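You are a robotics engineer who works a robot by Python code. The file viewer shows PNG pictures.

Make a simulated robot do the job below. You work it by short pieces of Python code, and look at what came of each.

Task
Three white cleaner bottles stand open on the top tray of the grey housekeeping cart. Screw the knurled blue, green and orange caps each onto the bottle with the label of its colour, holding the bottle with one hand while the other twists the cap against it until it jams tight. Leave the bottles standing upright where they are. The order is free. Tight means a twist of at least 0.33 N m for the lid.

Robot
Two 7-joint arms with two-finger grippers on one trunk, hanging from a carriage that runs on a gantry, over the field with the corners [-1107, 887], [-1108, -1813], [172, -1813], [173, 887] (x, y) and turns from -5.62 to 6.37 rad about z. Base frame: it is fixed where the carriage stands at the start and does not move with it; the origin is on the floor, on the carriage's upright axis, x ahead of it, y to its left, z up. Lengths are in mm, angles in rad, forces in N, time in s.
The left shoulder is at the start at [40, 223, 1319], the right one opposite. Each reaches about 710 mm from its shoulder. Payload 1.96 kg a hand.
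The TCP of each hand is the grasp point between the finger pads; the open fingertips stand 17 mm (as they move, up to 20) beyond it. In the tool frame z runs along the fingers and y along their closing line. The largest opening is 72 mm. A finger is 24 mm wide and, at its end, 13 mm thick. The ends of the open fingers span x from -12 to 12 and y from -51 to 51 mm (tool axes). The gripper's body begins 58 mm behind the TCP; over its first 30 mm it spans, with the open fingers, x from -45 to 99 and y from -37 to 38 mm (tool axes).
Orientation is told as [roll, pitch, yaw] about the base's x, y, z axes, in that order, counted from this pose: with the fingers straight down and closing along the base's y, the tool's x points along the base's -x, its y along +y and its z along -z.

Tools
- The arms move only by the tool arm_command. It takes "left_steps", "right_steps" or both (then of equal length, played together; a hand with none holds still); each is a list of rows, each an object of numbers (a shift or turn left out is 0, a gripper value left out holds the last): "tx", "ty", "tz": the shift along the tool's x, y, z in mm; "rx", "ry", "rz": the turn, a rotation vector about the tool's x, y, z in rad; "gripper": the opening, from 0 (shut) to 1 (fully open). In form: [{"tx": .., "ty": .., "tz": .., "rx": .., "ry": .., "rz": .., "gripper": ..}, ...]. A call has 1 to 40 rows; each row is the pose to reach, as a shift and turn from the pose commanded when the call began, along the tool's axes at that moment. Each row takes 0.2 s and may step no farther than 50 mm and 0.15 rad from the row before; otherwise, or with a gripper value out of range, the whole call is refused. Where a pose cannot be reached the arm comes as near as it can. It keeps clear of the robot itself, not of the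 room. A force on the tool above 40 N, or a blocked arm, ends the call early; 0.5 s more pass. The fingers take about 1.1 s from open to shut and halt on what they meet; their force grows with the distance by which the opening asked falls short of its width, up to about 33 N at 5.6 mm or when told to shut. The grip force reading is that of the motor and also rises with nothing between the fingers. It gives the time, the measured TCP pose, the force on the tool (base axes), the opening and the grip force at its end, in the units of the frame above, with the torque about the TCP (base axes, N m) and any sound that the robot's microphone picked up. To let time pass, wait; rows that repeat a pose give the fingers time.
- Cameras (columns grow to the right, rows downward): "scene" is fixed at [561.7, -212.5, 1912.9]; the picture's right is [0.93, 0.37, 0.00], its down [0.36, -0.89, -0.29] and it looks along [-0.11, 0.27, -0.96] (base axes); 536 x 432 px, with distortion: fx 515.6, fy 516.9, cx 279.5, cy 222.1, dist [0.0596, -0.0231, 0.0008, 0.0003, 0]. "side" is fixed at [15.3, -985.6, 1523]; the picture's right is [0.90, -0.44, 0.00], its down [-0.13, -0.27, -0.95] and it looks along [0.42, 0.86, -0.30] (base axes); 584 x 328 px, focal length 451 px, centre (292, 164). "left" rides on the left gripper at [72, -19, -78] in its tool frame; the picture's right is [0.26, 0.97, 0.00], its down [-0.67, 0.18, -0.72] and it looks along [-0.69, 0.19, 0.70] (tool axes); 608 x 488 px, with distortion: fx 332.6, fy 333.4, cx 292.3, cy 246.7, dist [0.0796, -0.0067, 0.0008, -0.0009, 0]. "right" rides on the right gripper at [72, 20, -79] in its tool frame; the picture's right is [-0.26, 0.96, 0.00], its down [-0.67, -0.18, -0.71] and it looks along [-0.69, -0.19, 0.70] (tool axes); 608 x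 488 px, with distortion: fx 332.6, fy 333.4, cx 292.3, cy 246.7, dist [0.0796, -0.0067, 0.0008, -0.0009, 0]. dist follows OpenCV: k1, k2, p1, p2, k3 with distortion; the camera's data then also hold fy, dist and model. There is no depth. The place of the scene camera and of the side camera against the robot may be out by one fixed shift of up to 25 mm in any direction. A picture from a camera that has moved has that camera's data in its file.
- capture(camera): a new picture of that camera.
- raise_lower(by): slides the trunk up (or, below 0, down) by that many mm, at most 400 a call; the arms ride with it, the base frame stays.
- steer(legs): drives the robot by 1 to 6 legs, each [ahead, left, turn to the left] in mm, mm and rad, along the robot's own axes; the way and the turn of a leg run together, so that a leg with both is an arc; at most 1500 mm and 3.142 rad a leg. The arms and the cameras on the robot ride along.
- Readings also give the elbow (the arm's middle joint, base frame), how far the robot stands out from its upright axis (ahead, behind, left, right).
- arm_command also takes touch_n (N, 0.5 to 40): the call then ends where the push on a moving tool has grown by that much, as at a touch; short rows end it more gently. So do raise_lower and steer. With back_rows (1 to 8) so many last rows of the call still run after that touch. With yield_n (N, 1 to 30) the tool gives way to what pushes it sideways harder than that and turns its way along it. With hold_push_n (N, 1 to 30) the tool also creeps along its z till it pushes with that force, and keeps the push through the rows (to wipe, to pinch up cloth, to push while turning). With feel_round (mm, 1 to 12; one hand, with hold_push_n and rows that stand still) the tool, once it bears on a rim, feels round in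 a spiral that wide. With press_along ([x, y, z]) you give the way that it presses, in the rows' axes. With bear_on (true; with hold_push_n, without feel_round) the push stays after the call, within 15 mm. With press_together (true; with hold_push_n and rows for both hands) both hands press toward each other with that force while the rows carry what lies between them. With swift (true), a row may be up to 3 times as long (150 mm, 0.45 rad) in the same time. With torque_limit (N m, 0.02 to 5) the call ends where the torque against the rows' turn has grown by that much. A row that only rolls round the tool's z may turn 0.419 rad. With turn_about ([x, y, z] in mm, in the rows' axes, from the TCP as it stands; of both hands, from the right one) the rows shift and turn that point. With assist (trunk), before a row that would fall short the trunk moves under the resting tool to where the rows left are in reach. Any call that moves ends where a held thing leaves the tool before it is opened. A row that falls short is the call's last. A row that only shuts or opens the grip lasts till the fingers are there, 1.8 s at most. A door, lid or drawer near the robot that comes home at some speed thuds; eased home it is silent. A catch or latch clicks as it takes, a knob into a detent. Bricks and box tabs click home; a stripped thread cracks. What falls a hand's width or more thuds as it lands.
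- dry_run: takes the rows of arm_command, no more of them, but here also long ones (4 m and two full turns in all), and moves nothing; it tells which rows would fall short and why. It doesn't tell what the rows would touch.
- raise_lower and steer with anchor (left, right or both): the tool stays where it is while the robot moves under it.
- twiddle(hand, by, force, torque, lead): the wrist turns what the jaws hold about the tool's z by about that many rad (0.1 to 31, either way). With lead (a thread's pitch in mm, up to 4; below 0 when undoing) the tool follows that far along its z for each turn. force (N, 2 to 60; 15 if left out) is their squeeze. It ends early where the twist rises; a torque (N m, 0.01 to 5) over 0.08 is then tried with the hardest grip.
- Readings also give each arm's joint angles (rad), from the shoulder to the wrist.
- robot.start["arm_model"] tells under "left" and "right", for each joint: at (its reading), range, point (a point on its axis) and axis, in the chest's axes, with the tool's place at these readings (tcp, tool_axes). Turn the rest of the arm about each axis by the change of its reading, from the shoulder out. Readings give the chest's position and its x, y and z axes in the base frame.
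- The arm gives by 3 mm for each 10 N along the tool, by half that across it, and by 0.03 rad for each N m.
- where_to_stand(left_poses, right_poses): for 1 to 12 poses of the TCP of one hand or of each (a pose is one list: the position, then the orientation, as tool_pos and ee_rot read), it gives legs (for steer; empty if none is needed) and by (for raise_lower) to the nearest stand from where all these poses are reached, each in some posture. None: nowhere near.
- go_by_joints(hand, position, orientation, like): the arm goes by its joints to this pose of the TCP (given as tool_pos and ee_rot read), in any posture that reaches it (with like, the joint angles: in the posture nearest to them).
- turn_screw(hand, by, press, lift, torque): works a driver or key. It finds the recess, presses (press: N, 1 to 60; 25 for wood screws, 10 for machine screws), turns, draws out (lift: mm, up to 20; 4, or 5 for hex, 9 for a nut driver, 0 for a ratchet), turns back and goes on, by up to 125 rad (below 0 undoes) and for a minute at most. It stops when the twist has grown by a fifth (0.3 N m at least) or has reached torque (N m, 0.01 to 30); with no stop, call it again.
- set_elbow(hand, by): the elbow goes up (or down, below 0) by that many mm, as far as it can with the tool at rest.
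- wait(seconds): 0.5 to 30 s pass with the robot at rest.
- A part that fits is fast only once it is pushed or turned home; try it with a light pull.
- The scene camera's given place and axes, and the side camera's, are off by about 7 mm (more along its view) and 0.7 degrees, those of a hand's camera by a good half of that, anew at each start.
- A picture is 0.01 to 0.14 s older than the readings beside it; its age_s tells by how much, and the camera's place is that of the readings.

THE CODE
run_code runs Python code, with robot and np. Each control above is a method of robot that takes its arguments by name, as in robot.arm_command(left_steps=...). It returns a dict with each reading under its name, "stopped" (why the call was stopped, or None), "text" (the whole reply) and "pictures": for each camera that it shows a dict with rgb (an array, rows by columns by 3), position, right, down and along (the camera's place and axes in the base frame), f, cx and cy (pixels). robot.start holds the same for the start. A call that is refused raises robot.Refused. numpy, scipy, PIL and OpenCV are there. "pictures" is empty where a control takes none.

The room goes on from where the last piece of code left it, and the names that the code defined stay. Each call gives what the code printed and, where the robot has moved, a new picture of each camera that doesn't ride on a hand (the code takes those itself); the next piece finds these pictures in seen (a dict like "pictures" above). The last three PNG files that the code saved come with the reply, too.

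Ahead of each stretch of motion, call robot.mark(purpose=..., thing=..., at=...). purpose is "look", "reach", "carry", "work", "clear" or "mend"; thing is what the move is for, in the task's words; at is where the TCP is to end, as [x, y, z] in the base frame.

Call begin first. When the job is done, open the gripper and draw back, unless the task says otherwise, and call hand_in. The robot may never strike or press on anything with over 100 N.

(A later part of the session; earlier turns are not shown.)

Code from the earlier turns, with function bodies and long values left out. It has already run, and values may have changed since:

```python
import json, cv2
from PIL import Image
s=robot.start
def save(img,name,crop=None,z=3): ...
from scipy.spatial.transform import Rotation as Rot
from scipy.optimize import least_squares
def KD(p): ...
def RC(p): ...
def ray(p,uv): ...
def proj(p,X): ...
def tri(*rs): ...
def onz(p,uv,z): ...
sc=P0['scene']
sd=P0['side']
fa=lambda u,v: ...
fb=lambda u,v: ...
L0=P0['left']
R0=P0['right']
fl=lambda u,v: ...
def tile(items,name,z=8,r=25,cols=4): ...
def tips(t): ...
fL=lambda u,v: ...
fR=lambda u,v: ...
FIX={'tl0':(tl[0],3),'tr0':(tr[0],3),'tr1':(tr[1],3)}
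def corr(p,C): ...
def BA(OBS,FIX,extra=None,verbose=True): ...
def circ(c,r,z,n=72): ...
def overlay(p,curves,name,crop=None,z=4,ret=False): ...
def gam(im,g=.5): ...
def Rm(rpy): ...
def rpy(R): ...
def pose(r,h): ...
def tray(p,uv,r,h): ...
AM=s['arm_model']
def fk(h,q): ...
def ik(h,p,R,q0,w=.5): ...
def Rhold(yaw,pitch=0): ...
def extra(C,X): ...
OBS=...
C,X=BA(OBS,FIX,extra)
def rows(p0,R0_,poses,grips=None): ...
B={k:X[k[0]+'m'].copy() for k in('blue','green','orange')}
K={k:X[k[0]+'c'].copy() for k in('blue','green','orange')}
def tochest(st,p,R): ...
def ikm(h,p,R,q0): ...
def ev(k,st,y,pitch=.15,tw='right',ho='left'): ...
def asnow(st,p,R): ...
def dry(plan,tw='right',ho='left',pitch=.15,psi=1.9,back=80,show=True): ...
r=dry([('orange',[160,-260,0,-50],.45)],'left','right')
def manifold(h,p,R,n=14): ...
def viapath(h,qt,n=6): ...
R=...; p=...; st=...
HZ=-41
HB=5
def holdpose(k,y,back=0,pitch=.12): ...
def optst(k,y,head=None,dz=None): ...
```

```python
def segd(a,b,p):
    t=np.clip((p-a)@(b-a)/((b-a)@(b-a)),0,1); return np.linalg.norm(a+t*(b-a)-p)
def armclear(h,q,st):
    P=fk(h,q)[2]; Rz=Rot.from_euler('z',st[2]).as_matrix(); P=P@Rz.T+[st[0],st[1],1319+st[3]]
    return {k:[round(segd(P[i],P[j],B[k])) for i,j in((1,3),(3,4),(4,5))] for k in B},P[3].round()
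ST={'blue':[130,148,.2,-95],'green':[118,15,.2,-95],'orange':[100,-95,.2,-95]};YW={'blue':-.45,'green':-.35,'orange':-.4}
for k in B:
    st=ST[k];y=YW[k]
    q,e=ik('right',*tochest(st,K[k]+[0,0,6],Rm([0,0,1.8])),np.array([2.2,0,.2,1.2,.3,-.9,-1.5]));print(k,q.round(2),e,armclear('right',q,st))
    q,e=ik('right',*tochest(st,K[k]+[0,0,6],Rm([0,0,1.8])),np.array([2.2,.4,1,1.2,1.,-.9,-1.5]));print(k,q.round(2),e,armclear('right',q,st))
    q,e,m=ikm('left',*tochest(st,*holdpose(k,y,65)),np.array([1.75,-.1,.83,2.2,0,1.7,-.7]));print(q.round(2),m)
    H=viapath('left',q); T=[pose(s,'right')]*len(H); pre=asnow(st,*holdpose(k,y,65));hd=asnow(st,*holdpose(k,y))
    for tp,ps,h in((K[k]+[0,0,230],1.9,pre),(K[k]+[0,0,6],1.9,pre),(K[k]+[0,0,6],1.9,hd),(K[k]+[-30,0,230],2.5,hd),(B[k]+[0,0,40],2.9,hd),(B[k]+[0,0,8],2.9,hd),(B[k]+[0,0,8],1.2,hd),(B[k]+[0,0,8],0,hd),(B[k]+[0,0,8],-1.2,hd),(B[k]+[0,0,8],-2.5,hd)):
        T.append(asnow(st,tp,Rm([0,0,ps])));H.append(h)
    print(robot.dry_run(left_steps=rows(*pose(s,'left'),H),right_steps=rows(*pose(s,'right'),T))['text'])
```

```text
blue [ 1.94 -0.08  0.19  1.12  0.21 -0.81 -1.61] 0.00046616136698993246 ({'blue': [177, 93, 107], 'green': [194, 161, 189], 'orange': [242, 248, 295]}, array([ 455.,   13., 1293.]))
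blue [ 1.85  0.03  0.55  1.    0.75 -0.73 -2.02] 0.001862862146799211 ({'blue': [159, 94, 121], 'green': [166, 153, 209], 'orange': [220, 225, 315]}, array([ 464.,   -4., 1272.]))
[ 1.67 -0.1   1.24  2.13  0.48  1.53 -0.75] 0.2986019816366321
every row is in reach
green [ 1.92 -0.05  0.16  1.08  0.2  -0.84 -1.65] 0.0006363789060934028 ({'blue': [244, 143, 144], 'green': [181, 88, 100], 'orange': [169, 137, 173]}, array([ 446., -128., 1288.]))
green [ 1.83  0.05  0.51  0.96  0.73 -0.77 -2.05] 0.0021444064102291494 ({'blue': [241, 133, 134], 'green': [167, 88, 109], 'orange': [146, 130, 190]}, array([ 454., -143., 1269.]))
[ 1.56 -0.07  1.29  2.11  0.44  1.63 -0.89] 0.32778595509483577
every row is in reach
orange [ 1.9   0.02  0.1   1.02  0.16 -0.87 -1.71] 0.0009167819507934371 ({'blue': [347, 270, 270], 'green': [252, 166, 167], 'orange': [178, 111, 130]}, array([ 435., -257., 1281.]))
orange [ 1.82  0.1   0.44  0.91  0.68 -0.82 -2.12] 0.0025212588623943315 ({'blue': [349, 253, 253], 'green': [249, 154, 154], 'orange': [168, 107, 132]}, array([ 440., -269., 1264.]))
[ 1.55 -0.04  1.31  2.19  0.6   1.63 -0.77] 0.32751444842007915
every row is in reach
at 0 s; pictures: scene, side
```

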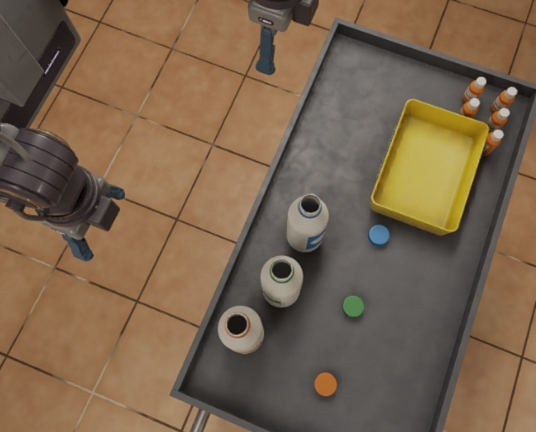

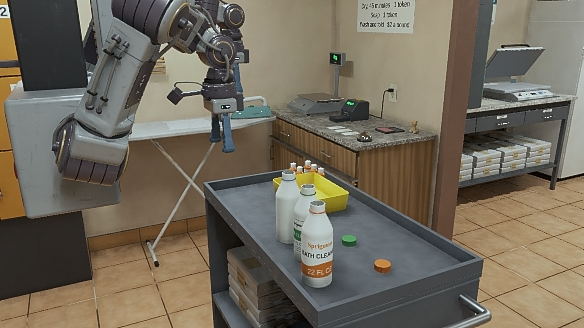

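```python
from scipy.interpolate import PchipInterpolator
from scipy.spatial.transform import Slerp
ST={'blue':[148,140,.2,-80],'green':[138,8,.2,-80],'orange':[112,-96,.2,-80]};YW={'blue':-.42,'green':-.38,'orange':-.38}
def dense(via,N=400,smooth=50):
    P=np.array([v[0] for v in via]);Rs=Rot.from_matrix([v[1] for v in via])
    d=[max(np.linalg.norm(P[i+1]-P[i])/45,(Rs[i].inv()*Rs[i+1]).magnitude()/.14,1e-3) for i in range(len(P)-1)]
    u=np.r_[0,np.cumsum(d)]; t=np.linspace(0,u[-1],N)
    Q=Slerp(u,Rs)(t).as_quat()
    for i in range(1,N):
        if Q[i]@Q[i-1]<0: Q[i]*=-1
    A=np.c_[np.array([np.interp(t,u,P[:,j]) for j in range(3)]).T,Q]
    if smooth and len(via)>2:
        w=np.hanning(2*smooth+1);w/=w.sum()
        E=np.r_[2*A[0]-A[smooth:0:-1],A,2*A[-1]-A[-2:-smooth-2:-1]]
        A=np.array([np.convolve(E[:,j],w,'valid') for j in range(7)]).T
    return A[:,:3],Rot.from_quat(A[:,3:])
def path(via,n=None,v=42,w=.135,smooth=50,ramp=2.5):
    P,Rs=dense(via,smooth=smooth)
    c=np.r_[0,np.cumsum(np.maximum(np.linalg.norm(np.diff(P,axis=0),axis=1)/v,(Rs[:-1].inv()*Rs[1:]).magnitude()/w)+1e-9)]
    if n is None: n=int(np.ceil(c[-1]+ramp))
    tt=np.linspace(0,n,n*20+1); vel=np.minimum(1,np.minimum(tt,n-tt)/ramp); S=np.r_[0,np.cumsum((vel[1:]+vel[:-1])/2)]; S=np.clip(S[20::20]/S[-1]*c[-1],0,c[-1])
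    RR=Slerp(c,Rs)(S).as_matrix()
    return [(np.array([np.interp(a,c,P[:,j]) for j in range(3)]),RR[i]) for i,a in enumerate(S)]
def box(x,y,z,n=4): return np.array(np.meshgrid(np.linspace(*x,n),np.linspace(*y,n),np.linspace(*z,n))).reshape(3,-1).T
def gpts(w=72):
    f=[]
    for sg in(1,-1):
        for z in np.linspace(-50,19,10):
            yi=19.5+(w/2-19.5)*(z+50)/57; hw=12 if z>-6 else 9
            f+=[[x,sg*y,z] for x in(-hw,0,hw) for y in(yi,yi+14)]
    return np.r_[f,box((-45,35),(-38,38),(-120,-58)),box((60,100),(-38,38),(-115,-65)),box((-36,36),(-42,42),(-210,-135))]
def bdist(P):
    out={}
    for k in B:
        r=np.linalg.norm(P[:,:2]-B[k][:2],axis=1); z=P[:,2]-B[k][2]
        zz=np.linspace(-197,2,100); rr=np.interp(zz,[-197,-65,-22,2],[36.3,36.3,20,20])
        out[k]=round(float(np.min(np.hypot(np.maximum(r[:,None]-rr,0),z[:,None]-zz))),1)
    return out
def clear(poses,w=72):
    G=gpts(w); P=np.concatenate([G@R.T+p for p,R in poses]); return bdist(P),round(P[:,2].min())
def frm(st,p,R):
    Rz=Rot.from_euler('z',st[2]).as_matrix(); return Rz@p+[st[0],st[1],1319+st[3]],Rz@R
for k in B:
    st=ST[k]
    q,e=ik('right',*tochest(st,K[k]+[0,0,6],Rm([0,0,1.8])),np.array([2.2,0,.2,1.2,.3,-.9,-1.5]));print(k,q.round(2),armclear('right',q,st))
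    print(ikm('left',*tochest(st,*holdpose(k,YW[k],75)),np.array([1.75,-.1,.83,2.2,0,1.7,-.7])))
st=ST['orange']
q,e,m=ikm('left',*tochest(st,*holdpose('orange',YW['orange'],60)),np.array([1.75,-.1,.83,2.2,0,1.7,-.7]))
V=[frm(st,p-s['chest position'],R) for p,R in [pose(s,'left')]+viapath('left',q)]
for p,R in V: print(p.round(),rpy(R).round(2),clear([(p,R)]))
```

```text
blue [ 1.95 -0.09  0.21  1.2   0.22 -0.73 -1.59] ({'blue': [188, 102, 112], 'green': [199, 167, 192], 'orange': [242, 253, 296]}, array([ 471.,    9., 1309.]))
(array([ 1.499, -0.1  ,  1.288,  2.189,  0.654,  1.701, -0.717]), np.float64(0.014438195768825672), np.float64(0.3018333670586639))
green [ 1.94 -0.06  0.18  1.19  0.21 -0.74 -1.62] ({'blue': [256, 148, 148], 'green': [194, 99, 106], 'orange': [179, 148, 177]}, array([ 465., -132., 1307.]))
(array([ 1.492, -0.064,  1.282,  2.204,  0.616,  1.723, -0.753]), np.float64(0.015361944985380441), np.float64(0.2840986141783961))
orange [ 1.9   0.02  0.11  1.1   0.17 -0.8  -1.71] ({'blue': [353, 271, 271], 'green': [259, 169, 169], 'orange': [189, 120, 134]}, array([ 447., -259., 1297.]))
(array([ 1.472, -0.067,  1.286,  2.218,  0.61 ,  1.749, -0.774]), np.float64(0.016927002877898764), np.float64(0.25861121453530256))
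[ 483.  146. 1278.] [ 0.  -0.   0.2] ({'blue': 131.2, 'green': 195.1, 'orange': 279.4}, 1259)
[ 534.  113. 1173.] [ 0.07 -0.17 -0.06] ({'blue': 16.1, 'green': 116.1, 'orange': 222.0}, 1149)
[ 554.   54. 1085.] [ 0.12 -0.35 -0.32] ({'blue': 0.1, 'green': 45.7, 'orange': 154.8}, 1057)
[ 542.  -20. 1029.] [ 0.16 -0.58 -0.55] ({'blue': 0.1, 'green': 0.1, 'orange': 78.7}, 999)
[ 508.  -94. 1014.] [ 0.2  -0.85 -0.7 ] ({'blue': 50.8, 'green': 0.0, 'orange': 0.4}, 976)
[ 465. -144. 1042.] [ 0.24 -1.16 -0.74] ({'blue': 110.9, 'green': 0.3, 'orange': 0.0}, 972)
[ 424. -154. 1097.] [-0.   -1.45 -0.38] ({'blue': 130.4, 'green': 35.3, 'orange': 29.8}, 1006)
at 0 s; pictures: none, as the robot has not moved
```

```python
L_st=V[0]
for mid in ([([470,20,1215],[0,-.5,-.1]),([435,-110,1160],[0,-.95,-.3])],
            [([440,90,1170],[0,-.4,-.1]),([420,-40,1100],[0,-.9,-.3])],
            [([440,30,1170],[0,-.55,-.15])],[]):
    via=[L_st]+[(np.array(p,float),Rm(a)) for p,a in mid]+[holdpose('orange',YW['orange'],55)]
    H=path(via)
    print(len(H),clear(H),robot.dry_run(left_steps=rows(*pose(s,'left'),[asnow(st,*h) for h in H+[holdpose('orange',YW['orange'])]]))['text'])
```

```text
15 ({'blue': 53.5, 'green': 27.5, 'orange': 25.5}, 1005) left hand would fall short: row 9, 10, 11, 12, 13, 14, 15, 16 (row 9: the arm would meet the robot's body; short by 13.0 mm and 0.035 rad; another posture of the arm reaches the last pose; with assist the robot looks for a place from which the rows are in reach)
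15 ({'blue': 40.3, 'green': 25.7, 'orange': 24.3}, 1005) left hand would fall short: row 10, 11, 12, 13, 14, 15, 16 (row 10: the arm would meet the robot's body; short by 9.0 mm and 0.035 rad; another posture of the arm reaches the last pose; with assist the robot looks for a place from which the rows are in reach)
15 ({'blue': 34.4, 'green': 26.3, 'orange': 24.0}, 1005) left hand would fall short: row 10, 11, 12, 13, 14, 15, 16 (row 10: the arm would meet the robot's body; short by 6.0 mm and 0.035 rad; another posture of the arm reaches the last pose; with assist the robot looks for a place from which the rows are in reach)
14 ({'blue': 39.6, 'green': 23.4, 'orange': 23.2}, 1005) left hand would fall short: row 10, 11, 12, 13, 14, 15 (row 10: the arm would meet the robot's body; short by 27.0 mm and 0.122 rad; another posture of the arm reaches the last pose; with assist the robot looks for a place from which the rows are in reach)
at 0 s; pictures: scene, side
```

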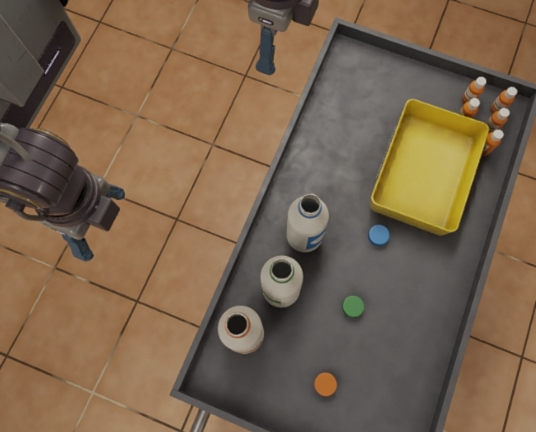

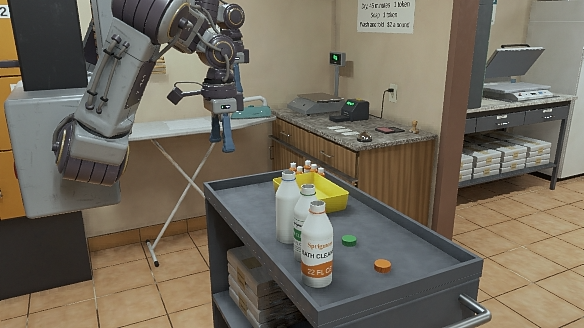

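```python
R_st=frm(st,pose(s,'right')[0]-s['chest position'],pose(s,'right')[1])
viaR=[R_st,(np.array([650,-205,1205.]),Rm([0,0,1.3])),(K['orange']+[0,0,70],Rm([0,0,2.0]))]
T=path(viaR);print(len(T),clear(T))
for mid in ([([470,20,1215],[0,-.5,-.1]),([435,-110,1160],[0,-.95,-.3])],
            [([440,90,1170],[0,-.4,-.1]),([420,-40,1100],[0,-.9,-.3])],
            [([440,30,1170],[0,-.55,-.15])],[]):
    via=[L_st]+[(np.array(p,float),Rm(a)) for p,a in mid]+[holdpose('orange',YW['orange'],55)]
    H=path(via,len(T))
    print(len(H),clear(H),robot.dry_run(left_steps=rows(*pose(s,'left'),[asnow(st,*h) for h in H+[holdpose('orange',YW['orange'])]]),right_steps=rows(*pose(s,'right'),[asnow(st,*h) for h in T+[(K['orange']+[0,0,5],T[-1][1])]]))['text'])
```

```text
16 ({'blue': 170.4, 'green': 74.9, 'orange': 57.4}, 1000)
16 ({'blue': 53.2, 'green': 27.3, 'orange': 24.7}, 1005) left hand would fall short: row 10, 11, 12, 13, 14, 15, 16, 17 (row 10: the arm would meet the robot's body; short by 21.0 mm and 0.07 rad; another posture of the arm reaches the last pose; with assist the robot looks for a place from which the rows are in reach)
16 ({'blue': 39.4, 'green': 26.0, 'orange': 24.2}, 1005) left hand would fall short: row 11, 12, 13, 14, 15, 16, 17 (row 11: the arm would meet the robot's body; short by 16.0 mm and 0.07 rad; another posture of the arm reaches the last pose; with assist the robot looks for a place from which the rows are in reach)
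16 ({'blue': 35.3, 'green': 26.5, 'orange': 23.9}, 1005) left hand would fall short: row 11, 12, 13, 14, 15, 16, 17 (row 11: the arm would meet the robot's body; short by 14.0 mm and 0.07 rad; another posture of the arm reaches the last pose; with assist the robot looks for a place from which the rows are in reach)
16 ({'blue': 39.2, 'green': 23.5, 'orange': 23.1}, 1005) left hand would fall short: row 11, 12, 13, 14, 15, 16, 17 (row 11: the arm would meet the robot's body; short by 13.0 mm and 0.052 rad; another posture of the arm reaches the last pose; with assist the robot looks for a place from which the rows are in reach)
at 0 s; pictures: scene, side
```

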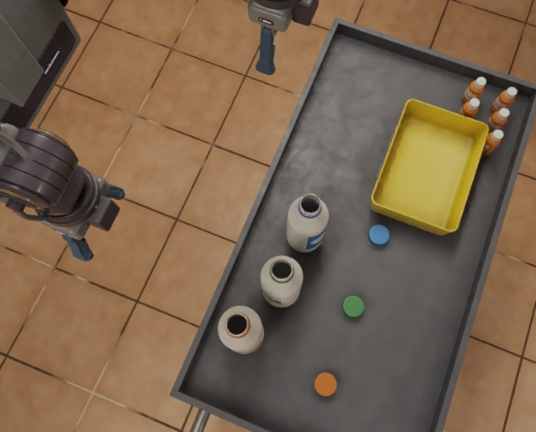

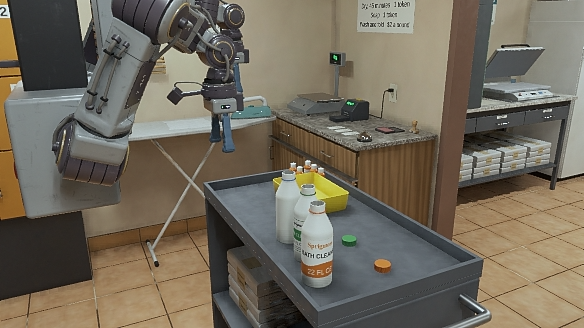

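```python
for mid in ([([440,140,1100],[0,-.7,-.3]),([420,20,1080],[0,-1.1,-.5])],
            [([440,130,1110],[0,-1.0,-.1]),([425,0,1095],[0,-1.35,-.3])],
            [([430,100,1070],[0,-.5,-.3]),([420,-40,1050],[0,-.9,-.5])],
            [([430,60,1080],[0,-.6,-.5])],
            [([500,100,1230],[0,-1.1,-.2]),([480,-50,1200],[0,-1.4,-.4])],
            [([440,60,1150],[0,-.6,-.7])],
            [([430,0,1110],[0,-.9,-.8])]):
    via=[L_st]+[(np.array(p,float),Rm(a)) for p,a in mid]+[holdpose('orange',YW['orange'],55)]
    n=max(len(path(via)),16);H=path(via,n);T=path(viaR,n)
    print(len(H),clear(H),robot.dry_run(left_steps=rows(*pose(s,'left'),[asnow(st,*h) for h in H+[holdpose('orange',YW['orange'])]]),right_steps=rows(*pose(s,'right'),[asnow(st,*h) for h in T+[(K['orange']+[0,0,5],T[-1][1])]]))['text'][:170])
```

```text
17 ({'blue': 25.2, 'green': 21.0, 'orange': 24.2}, 1005) left hand would fall short: row 9, 10, 11, 12, 13, 14, 15, 16, 17, 18 (row 9: joint 4 at its end (1 is at the shoulder); short by 15.0 mm and 0.07 rad; another posture of
17 ({'blue': 30.7, 'green': 22.1, 'orange': 23.8}, 1005) left hand would fall short: row 8, 9, 10, 11, 12, 13, 14, 15, 16, 17, 18 (row 8: joint 4 at its end (1 is at the shoulder); short by 11.0 mm and 0.07 rad; another posture
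16 ({'blue': 19.1, 'green': 18.0, 'orange': 22.4}, 1005) left hand would fall short: row 12, 13, 14, 15, 16, 17 (row 12: the arm would meet the robot's body; short by 18.0 mm and 0.087 rad; another posture of the arm reaches th
16 ({'blue': 15.7, 'green': 21.2, 'orange': 23.0}, 1005) left hand would fall short: row 13, 14, 15, 16, 17 (row 13: the arm would meet the robot's body; short by 31.0 mm and 0.122 rad; another posture of the arm reaches the la
19 ({'blue': 54.0, 'green': 9.9, 'orange': 19.1}, 1005) left hand would fall short: row 15, 16, 17, 18, 19, 20 (row 15: the arm would meet the robot's body; short by 15.0 mm and 0.017 rad; another posture of the arm reaches th
17 ({'blue': 15.2, 'green': 22.6, 'orange': 24.8}, 1005) left hand would fall short: row 14, 15, 16, 17, 18 (row 14: the arm would meet the robot's body; short by 27.0 mm and 0.105 rad; another posture of the arm reaches the la
18 ({'blue': 13.5, 'green': 18.6, 'orange': 25.1}, 1005) every row is in reach
at 0 s; pictures: scene, side
```

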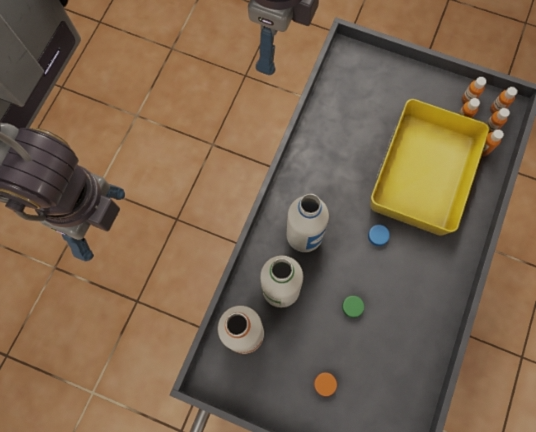

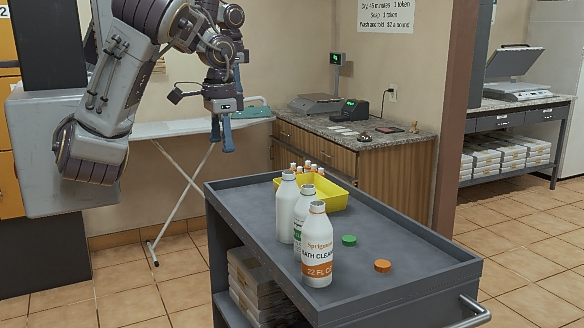

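```python
st=ST['orange']
q,e,m=ikm('left',*tochest(st,*holdpose('orange',YW['orange'],65)),np.array([1.75,-.1,.83,2.2,0,1.7,-.7]))
viaL=[pose(s,'left')]+viapath('left',q)
for i,dx in((1,-15),(2,-30),(3,-20),(4,-5)): viaL[i]=(viaL[i][0]+[dx,0,0],viaL[i][1])
viaL[-1]=asnow(st,*holdpose('orange',YW['orange'],65))
viaL2=[pose(s,'left'),(np.array([415,10,1140.]),Rm([0,-.75,-.85])),viaL[-1]]
viaR=[pose(s,'right'),asnow(st,np.array([655,-205,1190.]),Rm([0,0,2.0]))]
for vl in(viaL,viaL2):
    n=max(len(path(vl)),len(path(viaR)));H=path(vl,n);T=path(viaR,n)
    print(n,clear(H),clear(T))
    for back in(80,100):
        H2=list(H);T2=list(T)
        for k in('orange','green','blue'):
            for b,tp in((0,K[k]+[0,0,5]),(0,K[k]+[0,0,230]),(0,B[k]+[0,0,8]),(back,B[k]+[100,0,60])):
                H2.append(asnow(ST[k],*holdpose(k,YW[k],b)));T2.append(asnow(ST[k],tp,Rm([0,0,2.0])))
        print(robot.dry_run(left_steps=rows(*pose(s,'left'),H2),right_steps=rows(*pose(s,'right'),T2))['text'][:200])
```

```text
17 ({'blue': 34.7, 'green': 62.4, 'orange': 98.8}, 1053) ({'blue': 248.0, 'green': 156.8, 'orange': 120.0}, 1251)
every row is in reach
every row is in reach
17 ({'blue': 40.8, 'green': 89.2, 'orange': 140.7}, 1086) ({'blue': 248.0, 'green': 156.8, 'orange': 120.0}, 1251)
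every row is in reach
every row is in reach
at 0 s; pictures: scene, side
```

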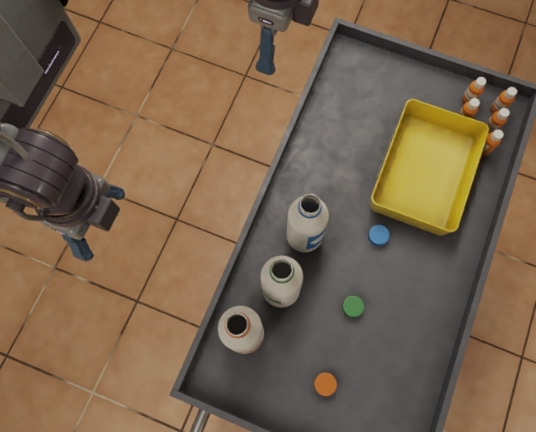

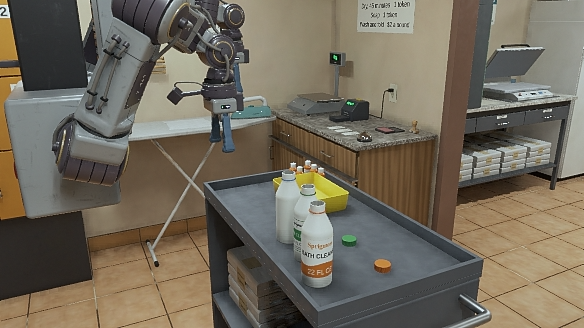

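```python
def show(r):
    global cur_r
    cur_r=r
    print('t',r['time_s'],'stopped',r['stopped'],'base',r.get('robot x, y, heading'),r.get('chest position'))
    for h in('left','right'):
        print(' ',h,r[h+'_tool_pos'],r[h+'_ee_rot'],'F',r[h+'_ft_force'],'T',r[h+'_torque'],'w',r[h+'_gripper_width'],r[h+'_grip_force'],'\n     q',r[h+'_joint angles'],'el',r[h+'_elbow'])
    for k in r:
        if k not in s: print(' ',k,r[k])
fl3=lambda p:[float(round(a,1)) for a in p]
robot.mark(purpose='reach',thing='orange cap and the bottle with the orange label',at=fl3(K['orange']+[0,0,6]))
H=path(viaL2,17);T=path(viaR,17)
r=robot.arm_command(left_steps=rows(*pose(s,'left'),H),right_steps=rows(*pose(s,'right'),T,[.8]*17));show(r)
print(r['text']);print(r['pictures'].keys())
SN={}
def snap(name,cams=('left','right','scene','side')):
    d={}
    for c in cams:
        rr=robot.capture(camera=c); p=rr['pictures'][c]; p['cam']=c; d[c]=p
    d['r']=cur_r; SN[name]=d; return d
a=snap('s1');save(a['left']['rgb'],'a.png',None,2);save(a['right']['rgb'],'b.png',None,2)
```

```text
t 5.1 stopped None base [-1.4, 1.3, -0.003] [-0.6, 0.7, 1319.0]
  left [287.9, -117.3, 1178.5] [-0.016, -1.452, -0.565] F [-0.1, 0.6, -0.2] T [-0.01, 0.0, -0.03] w 72.1 0.0 
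     q [1.223, -0.084, 1.515, 2.145, 1.196, 1.784, -0.524] el [280.8, 175.1, 1230.2]
  right [509.7, -213.2, 1270.1] [0.002, -0.003, 1.799] F [-0.4, -0.3, -0.3] T [0.0, -0.02, 0.01] w 58.2 0.1 
     q [2.351, 0.003, 0.169, 1.031, 0.473, -1.302, -2.14] el [245.8, -218.4, 1485.5]
  left joints allow a turn about the tool's z of [2.443, -4.014]
  right joints allow a turn about the tool's z of [6.109, -2.443]
time_s: 5.1
left_tool_pos: [287.9, -117.3, 1178.5]
left_ee_rot: [-0.016, -1.452, -0.565]
left_ft_force: [-0.1, 0.6, -0.2]
left_torque: [-0.01, 0.0, -0.03]
left_gripper_width: 72.1
left_grip_force: 0.0
left_joint angles: [1.223, -0.084, 1.515, 2.145, 1.196, 1.784, -0.524]
left_elbow: [280.8, 175.1, 1230.2]
right_tool_pos: [509.7, -213.2, 1270.1]
right_ee_rot: [0.002, -0.003, 1.799]
right_ft_force: [-0.4, -0.3, -0.3]
right_torque: [0.0, -0.02, 0.01]
right_gripper_width: 58.2
right_grip_force: 0.1
right_joint angles: [2.351, 0.003, 0.169, 1.031, 0.473, -1.302, -2.14]
right_elbow: [245.8, -218.4, 1485.5]
left joints allow a turn about the tool's z of: [2.443, -4.014]
right joints allow a turn about the tool's z of: [6.109, -2.443]
trunk travel left (down, up): [-722.0, 118.0]
robot x, y, heading: [-1.4, 1.3, -0.003]
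stands out: [556.0, 94.0, 278.0, 316.0]
chest position: [-0.6, 0.7, 1319.0]
chest axes: [[1.0, 0.0, 0.0], [0.0, 1.0, 0.0], [0.0, 0.0, 1.0]]
dict_keys([])
at 5 s; pictures: scene, side, a.png, b.png
```

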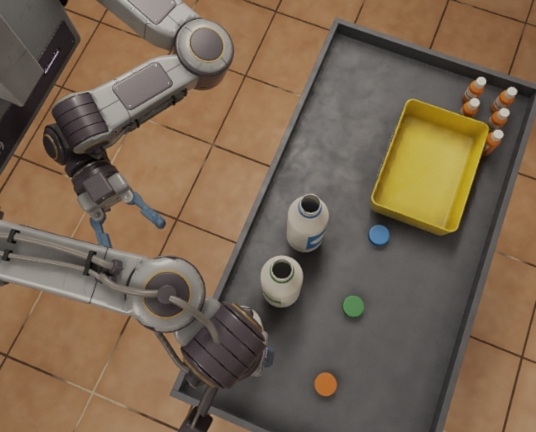

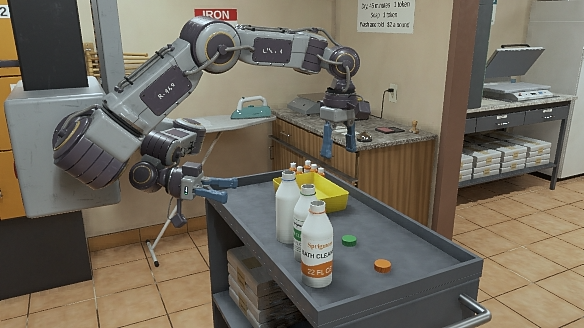

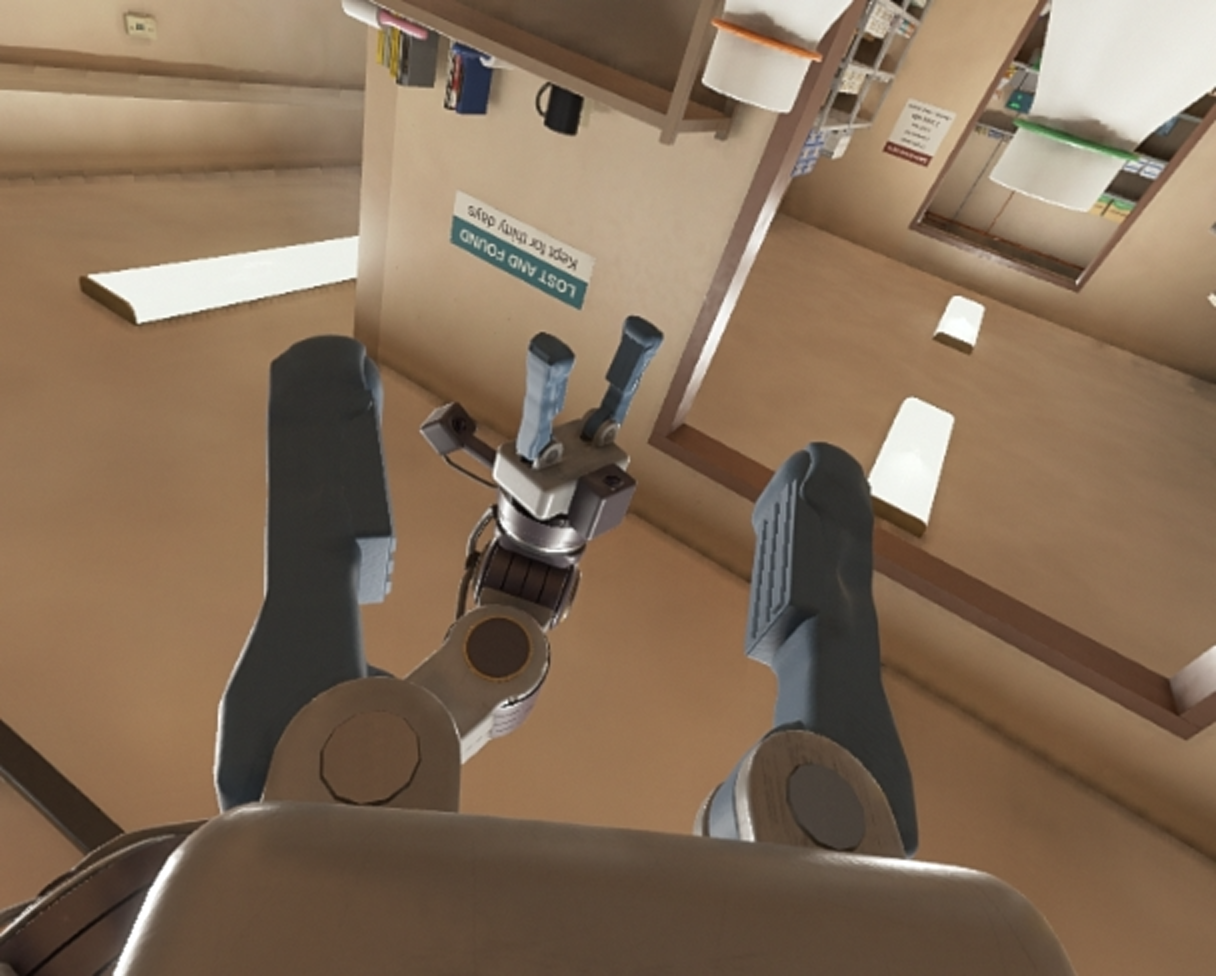

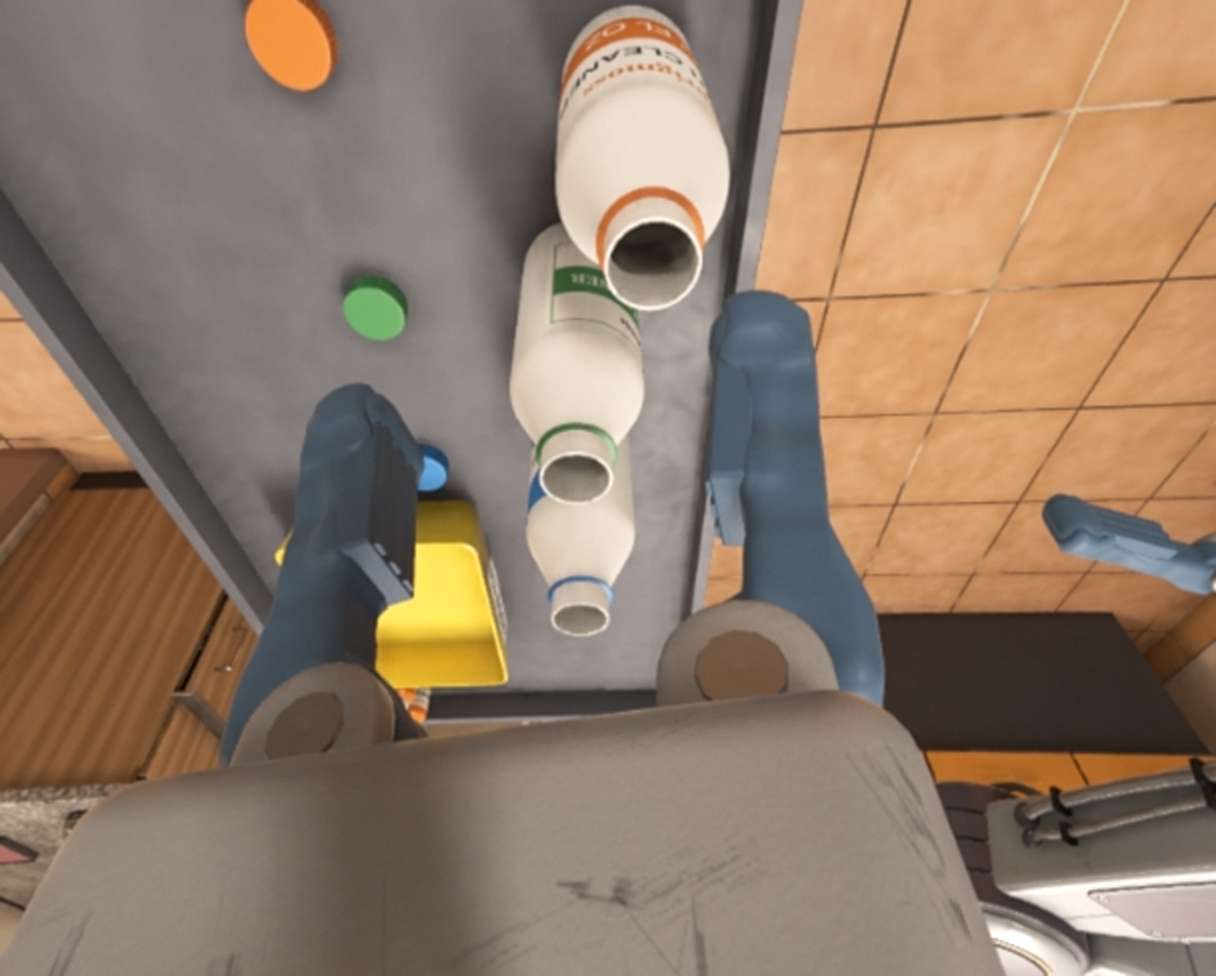

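```python
from scipy.ndimage import map_coordinates
from scipy.optimize import minimize
def fitcirc(p,c,r,kind,fixr=False,arc=None,span=4):
    q=corr(p,C); im=p['rgb'].astype(float); t=np.linspace(0,2*np.pi,60,endpoint=False) if arc is None else np.linspace(*arc,50)
    mmpp=np.linalg.norm(c-q['position'])/q['f']
    def samp(x,dr):
        rr=(r if fixr else x[2])+dr
        uv=proj(q,np.c_[x[0]+rr*np.cos(t),x[1]+rr*np.sin(t),np.full(len(t),c[2])])-.5
        return np.array([map_coordinates(im[:,:,j],[uv[:,1],uv[:,0]],order=1,mode='nearest') for j in range(3)]).T
    def cost(x):
        if kind=='rim':
            d=max(1.5*mmpp,1.2); a,b,cc=samp(x,-d).mean(1),samp(x,0).mean(1),samp(x,d).mean(1)
            return -np.mean(np.tanh((b-a)/40)+np.tanh((b-cc)/40))
        a,b=samp(x,-.8*mmpp),samp(x,.8*mmpp); m=np.median(samp(x,-8),0)
        return -np.mean(np.tanh(np.linalg.norm(b-m,axis=1)/120)-np.tanh(np.linalg.norm(a-m,axis=1)/120))
    g=[np.array([c[0]+i,c[1]+j,r]) for i in np.arange(-span,span+.1,.8) for j in np.arange(-span,span+.1,.8)]
    x0=min(g,key=cost)
    o=minimize(cost,x0,method='Nelder-Mead',options=dict(initial_simplex=np.r_[[x0],x0+.5*np.eye(3)],xatol=.02,fatol=1e-4))
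    cc=np.r_[o.x[:2],c[2]]
    return cc,(r if fixr else o.x[2]),proj(q,cc)[0]-.5,-o.fun
def addobs(lst,name='a.png',span=4):
    ims=[]
    for n,p in lst:
        cc,rr,uv,sc_=fitcirc(p,X[n],16.6 if n[1]=='m' else 19.7,'rim' if n[1]=='m' else 'cap',span=span)
        print(n,p['cam'],(cc-X[n]).round(1),round(rr,1),round(sc_,2))
        OBS[:]=[o for o in OBS if not(o[0]==n and o[1] is p)]+[(n,p,uv,.6 if p['cam'] in('left','right') else .4)]
        pts=proj(corr(p,C),circ(cc,rr,cc[2])); h=int(np.ptp(pts,axis=0).max()/2+8);u,v=int(uv[0]),int(uv[1])
        im=overlay(p,[circ(cc,rr,cc[2],30)],None,(max(0,u-h),max(0,v-h),u+h,v+h),max(1,round(150/h)),True); ims.append(cv2.resize(im,(300,300)))
    while len(ims)%5: ims.append(ims[0]*0)
    Image.fromarray(np.vstack([np.hstack(ims[i:i+5]) for i in range(0,len(ims),5)])).save(name)
R1=a['right'];L1=a['left']
addobs([('om',R1),('gm',R1),('bm',R1),('gc',R1),('oc',R1),('om',R0),('bm',R0),('bm',L0),('bc',L0),('gc',L0),('gc',sc),('oc',sc),('bc',sc)],span=5)
C,X=BA(OBS,FIX,extra)
def necks(): return [circ(X[n],r,X[n][2]+dz) for n in('om','gm','bm') for r,dz in((17.2,0),(20,-18))]
overlay(L1,necks(),'b.png',(330,0,608,130),5)
```

```text
om right [-2.   3.4  0. ] 16.5 1.74
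gm right [-2.8  3.2  0. ] 16.6 1.33
bm right [-3.6  2.6  0. ] 16.6 1.18
gc right [-5.8  3.2  0. ] 19.7 0.39
oc right [-4.4  3.9  0. ] 19.5 0.49
om right [-0.5 -0.   0. ] 16.4 1.34
bm right [-0.   0.1  0. ] 16.6 1.33
bm left [0.2 0.4 0. ] 16.6 1.77
bc left [ 0. -0.  0.] 19.5 0.54
gc left [ 0.4 -0.1  0. ] 19.5 0.4
gc scene [-0.4  0.3  0. ] 19.7 0.35
oc scene [-0.4 -0.1  0. ] 19.8 0.48
bc scene [-0.7 -0.3  0. ] 19.4 0.53
cost 43.84860414818495 89
scene [ -1.08    0.673 -12.668] [ 9.083 -3.457 -2.465]
side [0.005 3.121 8.716] [ 2.191 -0.459 -5.771]
left [-0.958 -4.821 -4.891] [-7.031 -4.797 -4.195]
right [ 4.452  2.174 -5.358] [ 1.286 -2.056 -0.26 ]
shift [ 4.295 -4.73  -0.639] []
bc [652.2  94.5 950.9] [1.2 1.2 2.5]
bm [ 516.7   43.7 1131.2] [0.5 0.6 1.7]
c1 [ 402.9 -322.2  968.3] [0.7 1.1 2.3]
c1i [ 414.4 -310.4  968.3] [0.7 1.  2.3]
c2 [405.3 514.3 968.3] [1.5 2.7 2.3]
c2i [417.4 502.9 968.2] [1.4 2.7 2.3]
c3 [ 859.9 -321.9  968.3] [2.3 1.7 2.3]
c3i [ 847.3 -309.1  968.2] [2.2 1.6 2.3]
gc [651.3 -54.7 950.8] [1.  0.8 2.5]
gm [ 513.7  -72.9 1131.1] [0.5 0.7 1.7]
oc [ 651.2 -203.8  950.9] [1.  0.8 2.5]
om [ 481.9 -176.9 1131.1] [0.4 0.5 1.7]
tl0 [ 412.2  121.  1340.4] [1.3 1.8 2.6]
tr0 [ 283.1 -177.1 1277.1] [1.  1.  1.7]
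tr1 [ 282.6  -89.4 1276.2] [1.5 2.8 1.8]
y1 [617.  135.6 989.3] [2.  1.6 4.2]
y2 [775.  138.5 993.6] [2.3 1.9 3.5]
[]
at 5 s; pictures: a.png, b.png
```

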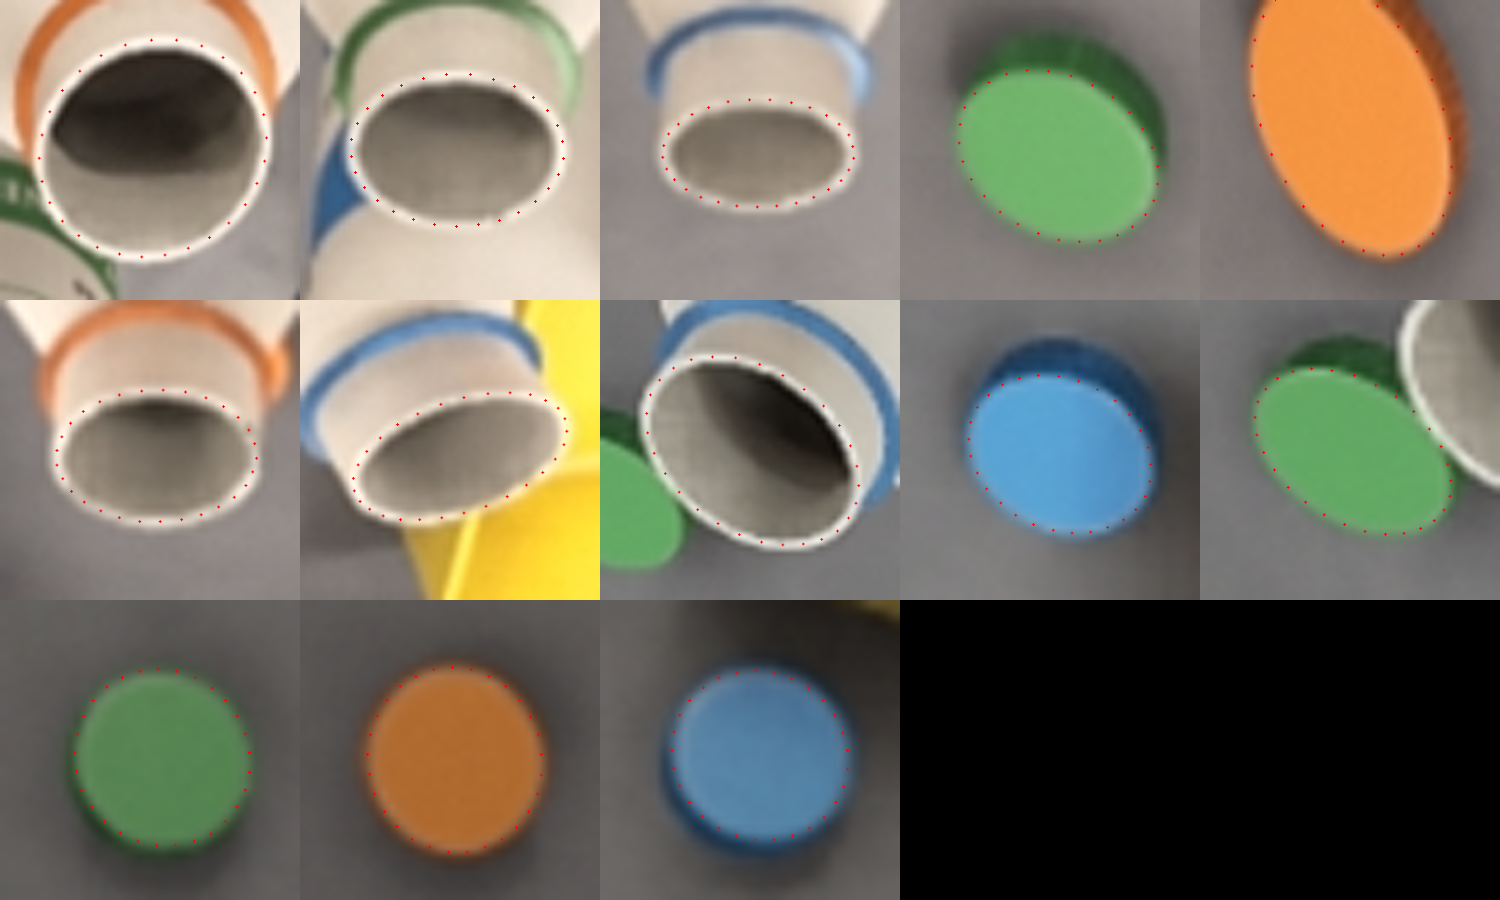

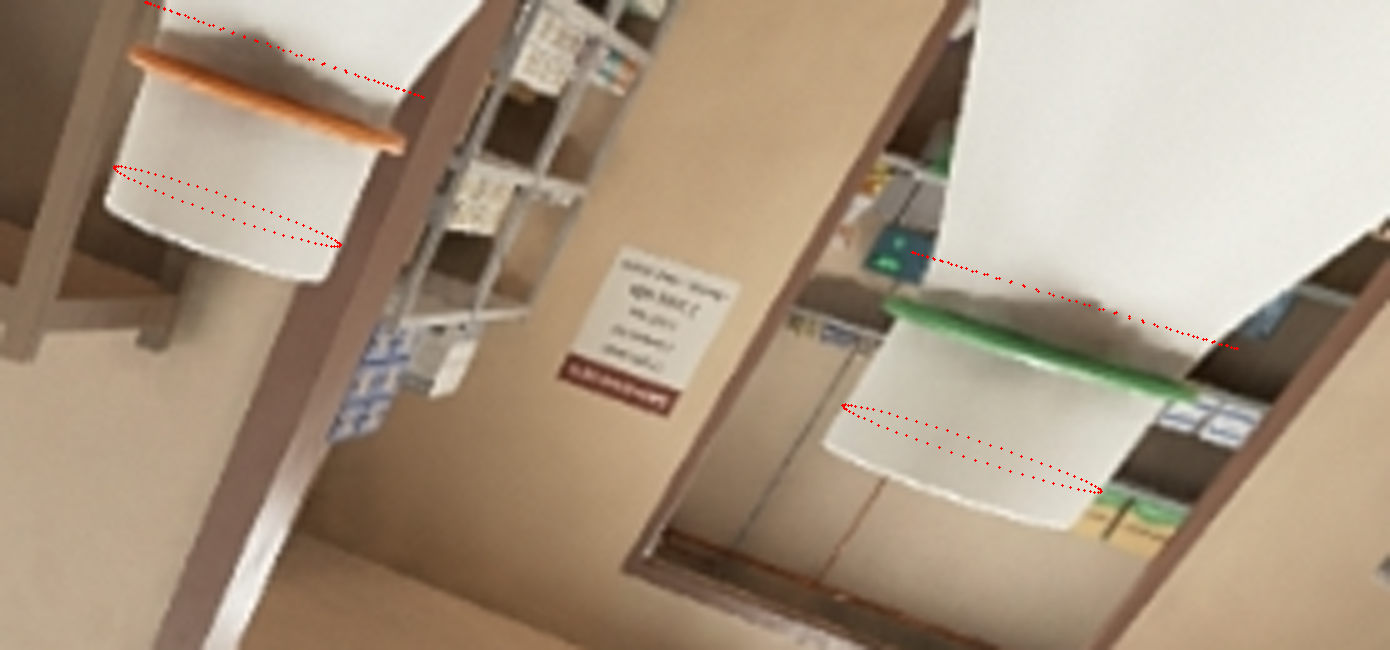

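```python
OBS+=[('om',L1,(330+216.5/5-.5,240.5/5-.5),.8),('gm',L1,(330+947/5-.5,486/5-.5),.8)]
C,X=BA(OBS,FIX,extra)
def upd():
    for k in B: B[k]=X[k[0]+'m'].copy();K[k]=X[k[0]+'c'].copy()
upd()
def leg(r,st):
    x,y,h=r['robot x, y, heading']; d=st[2]-h; v=Rot.from_euler('z',-(h+d/2)).as_matrix()[:2,:2]@np.array([st[0]-x,st[1]-y])/np.sinc(d/2/np.pi)
    return [float(v[0]),float(v[1]),float(d)]
if np.linalg.norm(B['orange']-[482,-177,1133])<6:
    r=robot.raise_lower(by=-78);show(r)
    r=robot.steer(legs=[leg(r,[110,-95,.2])]);show(r)
    a=snap('s2');save(a['left']['rgb'],'a.png',None,2);save(a['right']['rgb'],'b.png',None,2)
```

```text
cost 50.91809074813814 93
scene [ -1.54    0.048 -11.788] [10.611 -0.465  0.432]
side [0.897 2.802 8.975] [ 1.597  1.375 -3.331]
left [-1.097 -2.834 -6.741] [-9.195 -4.882  0.089]
right [ 4.356  3.7   -7.211] [ 4.43  -3.193  1.476]
shift [ 6.067 -2.696  1.033] []
bc [650.3  93.8 955.8] [1.  1.1 1.8]
bm [ 516.    43.4 1135.1] [0.5 0.5 0.9]
c1 [ 403.6 -321.7  973. ] [0.7 1.  1.6]
c1i [ 415. -310.  973.] [0.7 1.  1.6]
c2 [403.2 510.2 973.1] [1.3 2.  1.7]
c2i [415.2 498.9 973. ] [1.3 1.9 1.7]
c3 [ 859.7 -320.3  973.1] [2.2 1.5 1.7]
c3i [ 847.1 -307.6  973.1] [2.1 1.5 1.7]
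gc [650.2 -54.6 955.8] [0.9 0.8 1.8]
gm [ 513.4  -72.5 1135.1] [0.5 0.6 0.8]
oc [ 650.6 -203.   955.8] [0.9 0.7 1.8]
om [ 482.  -176.8 1135. ] [0.4 0.4 0.8]
tl0 [ 411.3  121.6 1341. ] [1.3 1.8 2.6]
tr0 [ 283.6 -176.9 1279.6] [1.  1.  1.3]
tr1 [ 282.9  -88.9 1278.6] [1.5 2.8 1.5]
y1 [615.3 134.8 993.6] [1.9 1.5 3.9]
y2 [772.5 138.2 998. ] [2.1 1.9 3.1]
[]
t 6.5 stopped None base [-1.4, 1.3, -0.003] [0.4, -0.5, 1240.5]
  left [287.2, -117.2, 1102.0] [-0.008, -1.451, -0.575] F [-0.7, 1.1, -0.4] T [-0.02, 0.0, 0.0] w 72.1 0.0 
     q [1.225, -0.08, 1.52, 2.15, 1.182, 1.778, -0.541] el [283.8, 174.0, 1153.6]
  right [509.9, -213.5, 1192.6] [0.0, -0.003, 1.799] F [0.4, 1.2, 0.0] T [0.01, -0.03, 0.0] w 58.2 0.1 
     q [2.356, 0.003, 0.161, 1.035, 0.443, -1.304, -2.117] el [241.9, -217.2, 1405.3]
t 8.1 stopped None base [112.4, -97.0, 0.196] [110.0, -92.3, 1242.3]
  left [414.1, -150.1, 1100.3] [-0.015, -1.452, -0.37] F [0.3, -0.2, 0.1] T [0.01, -0.03, 0.03] w 72.1 0.1 
     q [1.23, -0.082, 1.513, 2.149, 1.18, 1.78, -0.532] el [353.8, 133.2, 1153.8]
  right [652.6, -202.8, 1192.2] [-0.001, -0.003, 1.996] F [0.3, -0.5, -0.1] T [0.03, -0.01, 0.04] w 58.2 0.0 
     q [2.354, 0.002, 0.161, 1.035, 0.443, -1.304, -2.115] el [391.0, -259.8, 1408.7]
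at 8 s; pictures: scene, side, a.png, b.png
```

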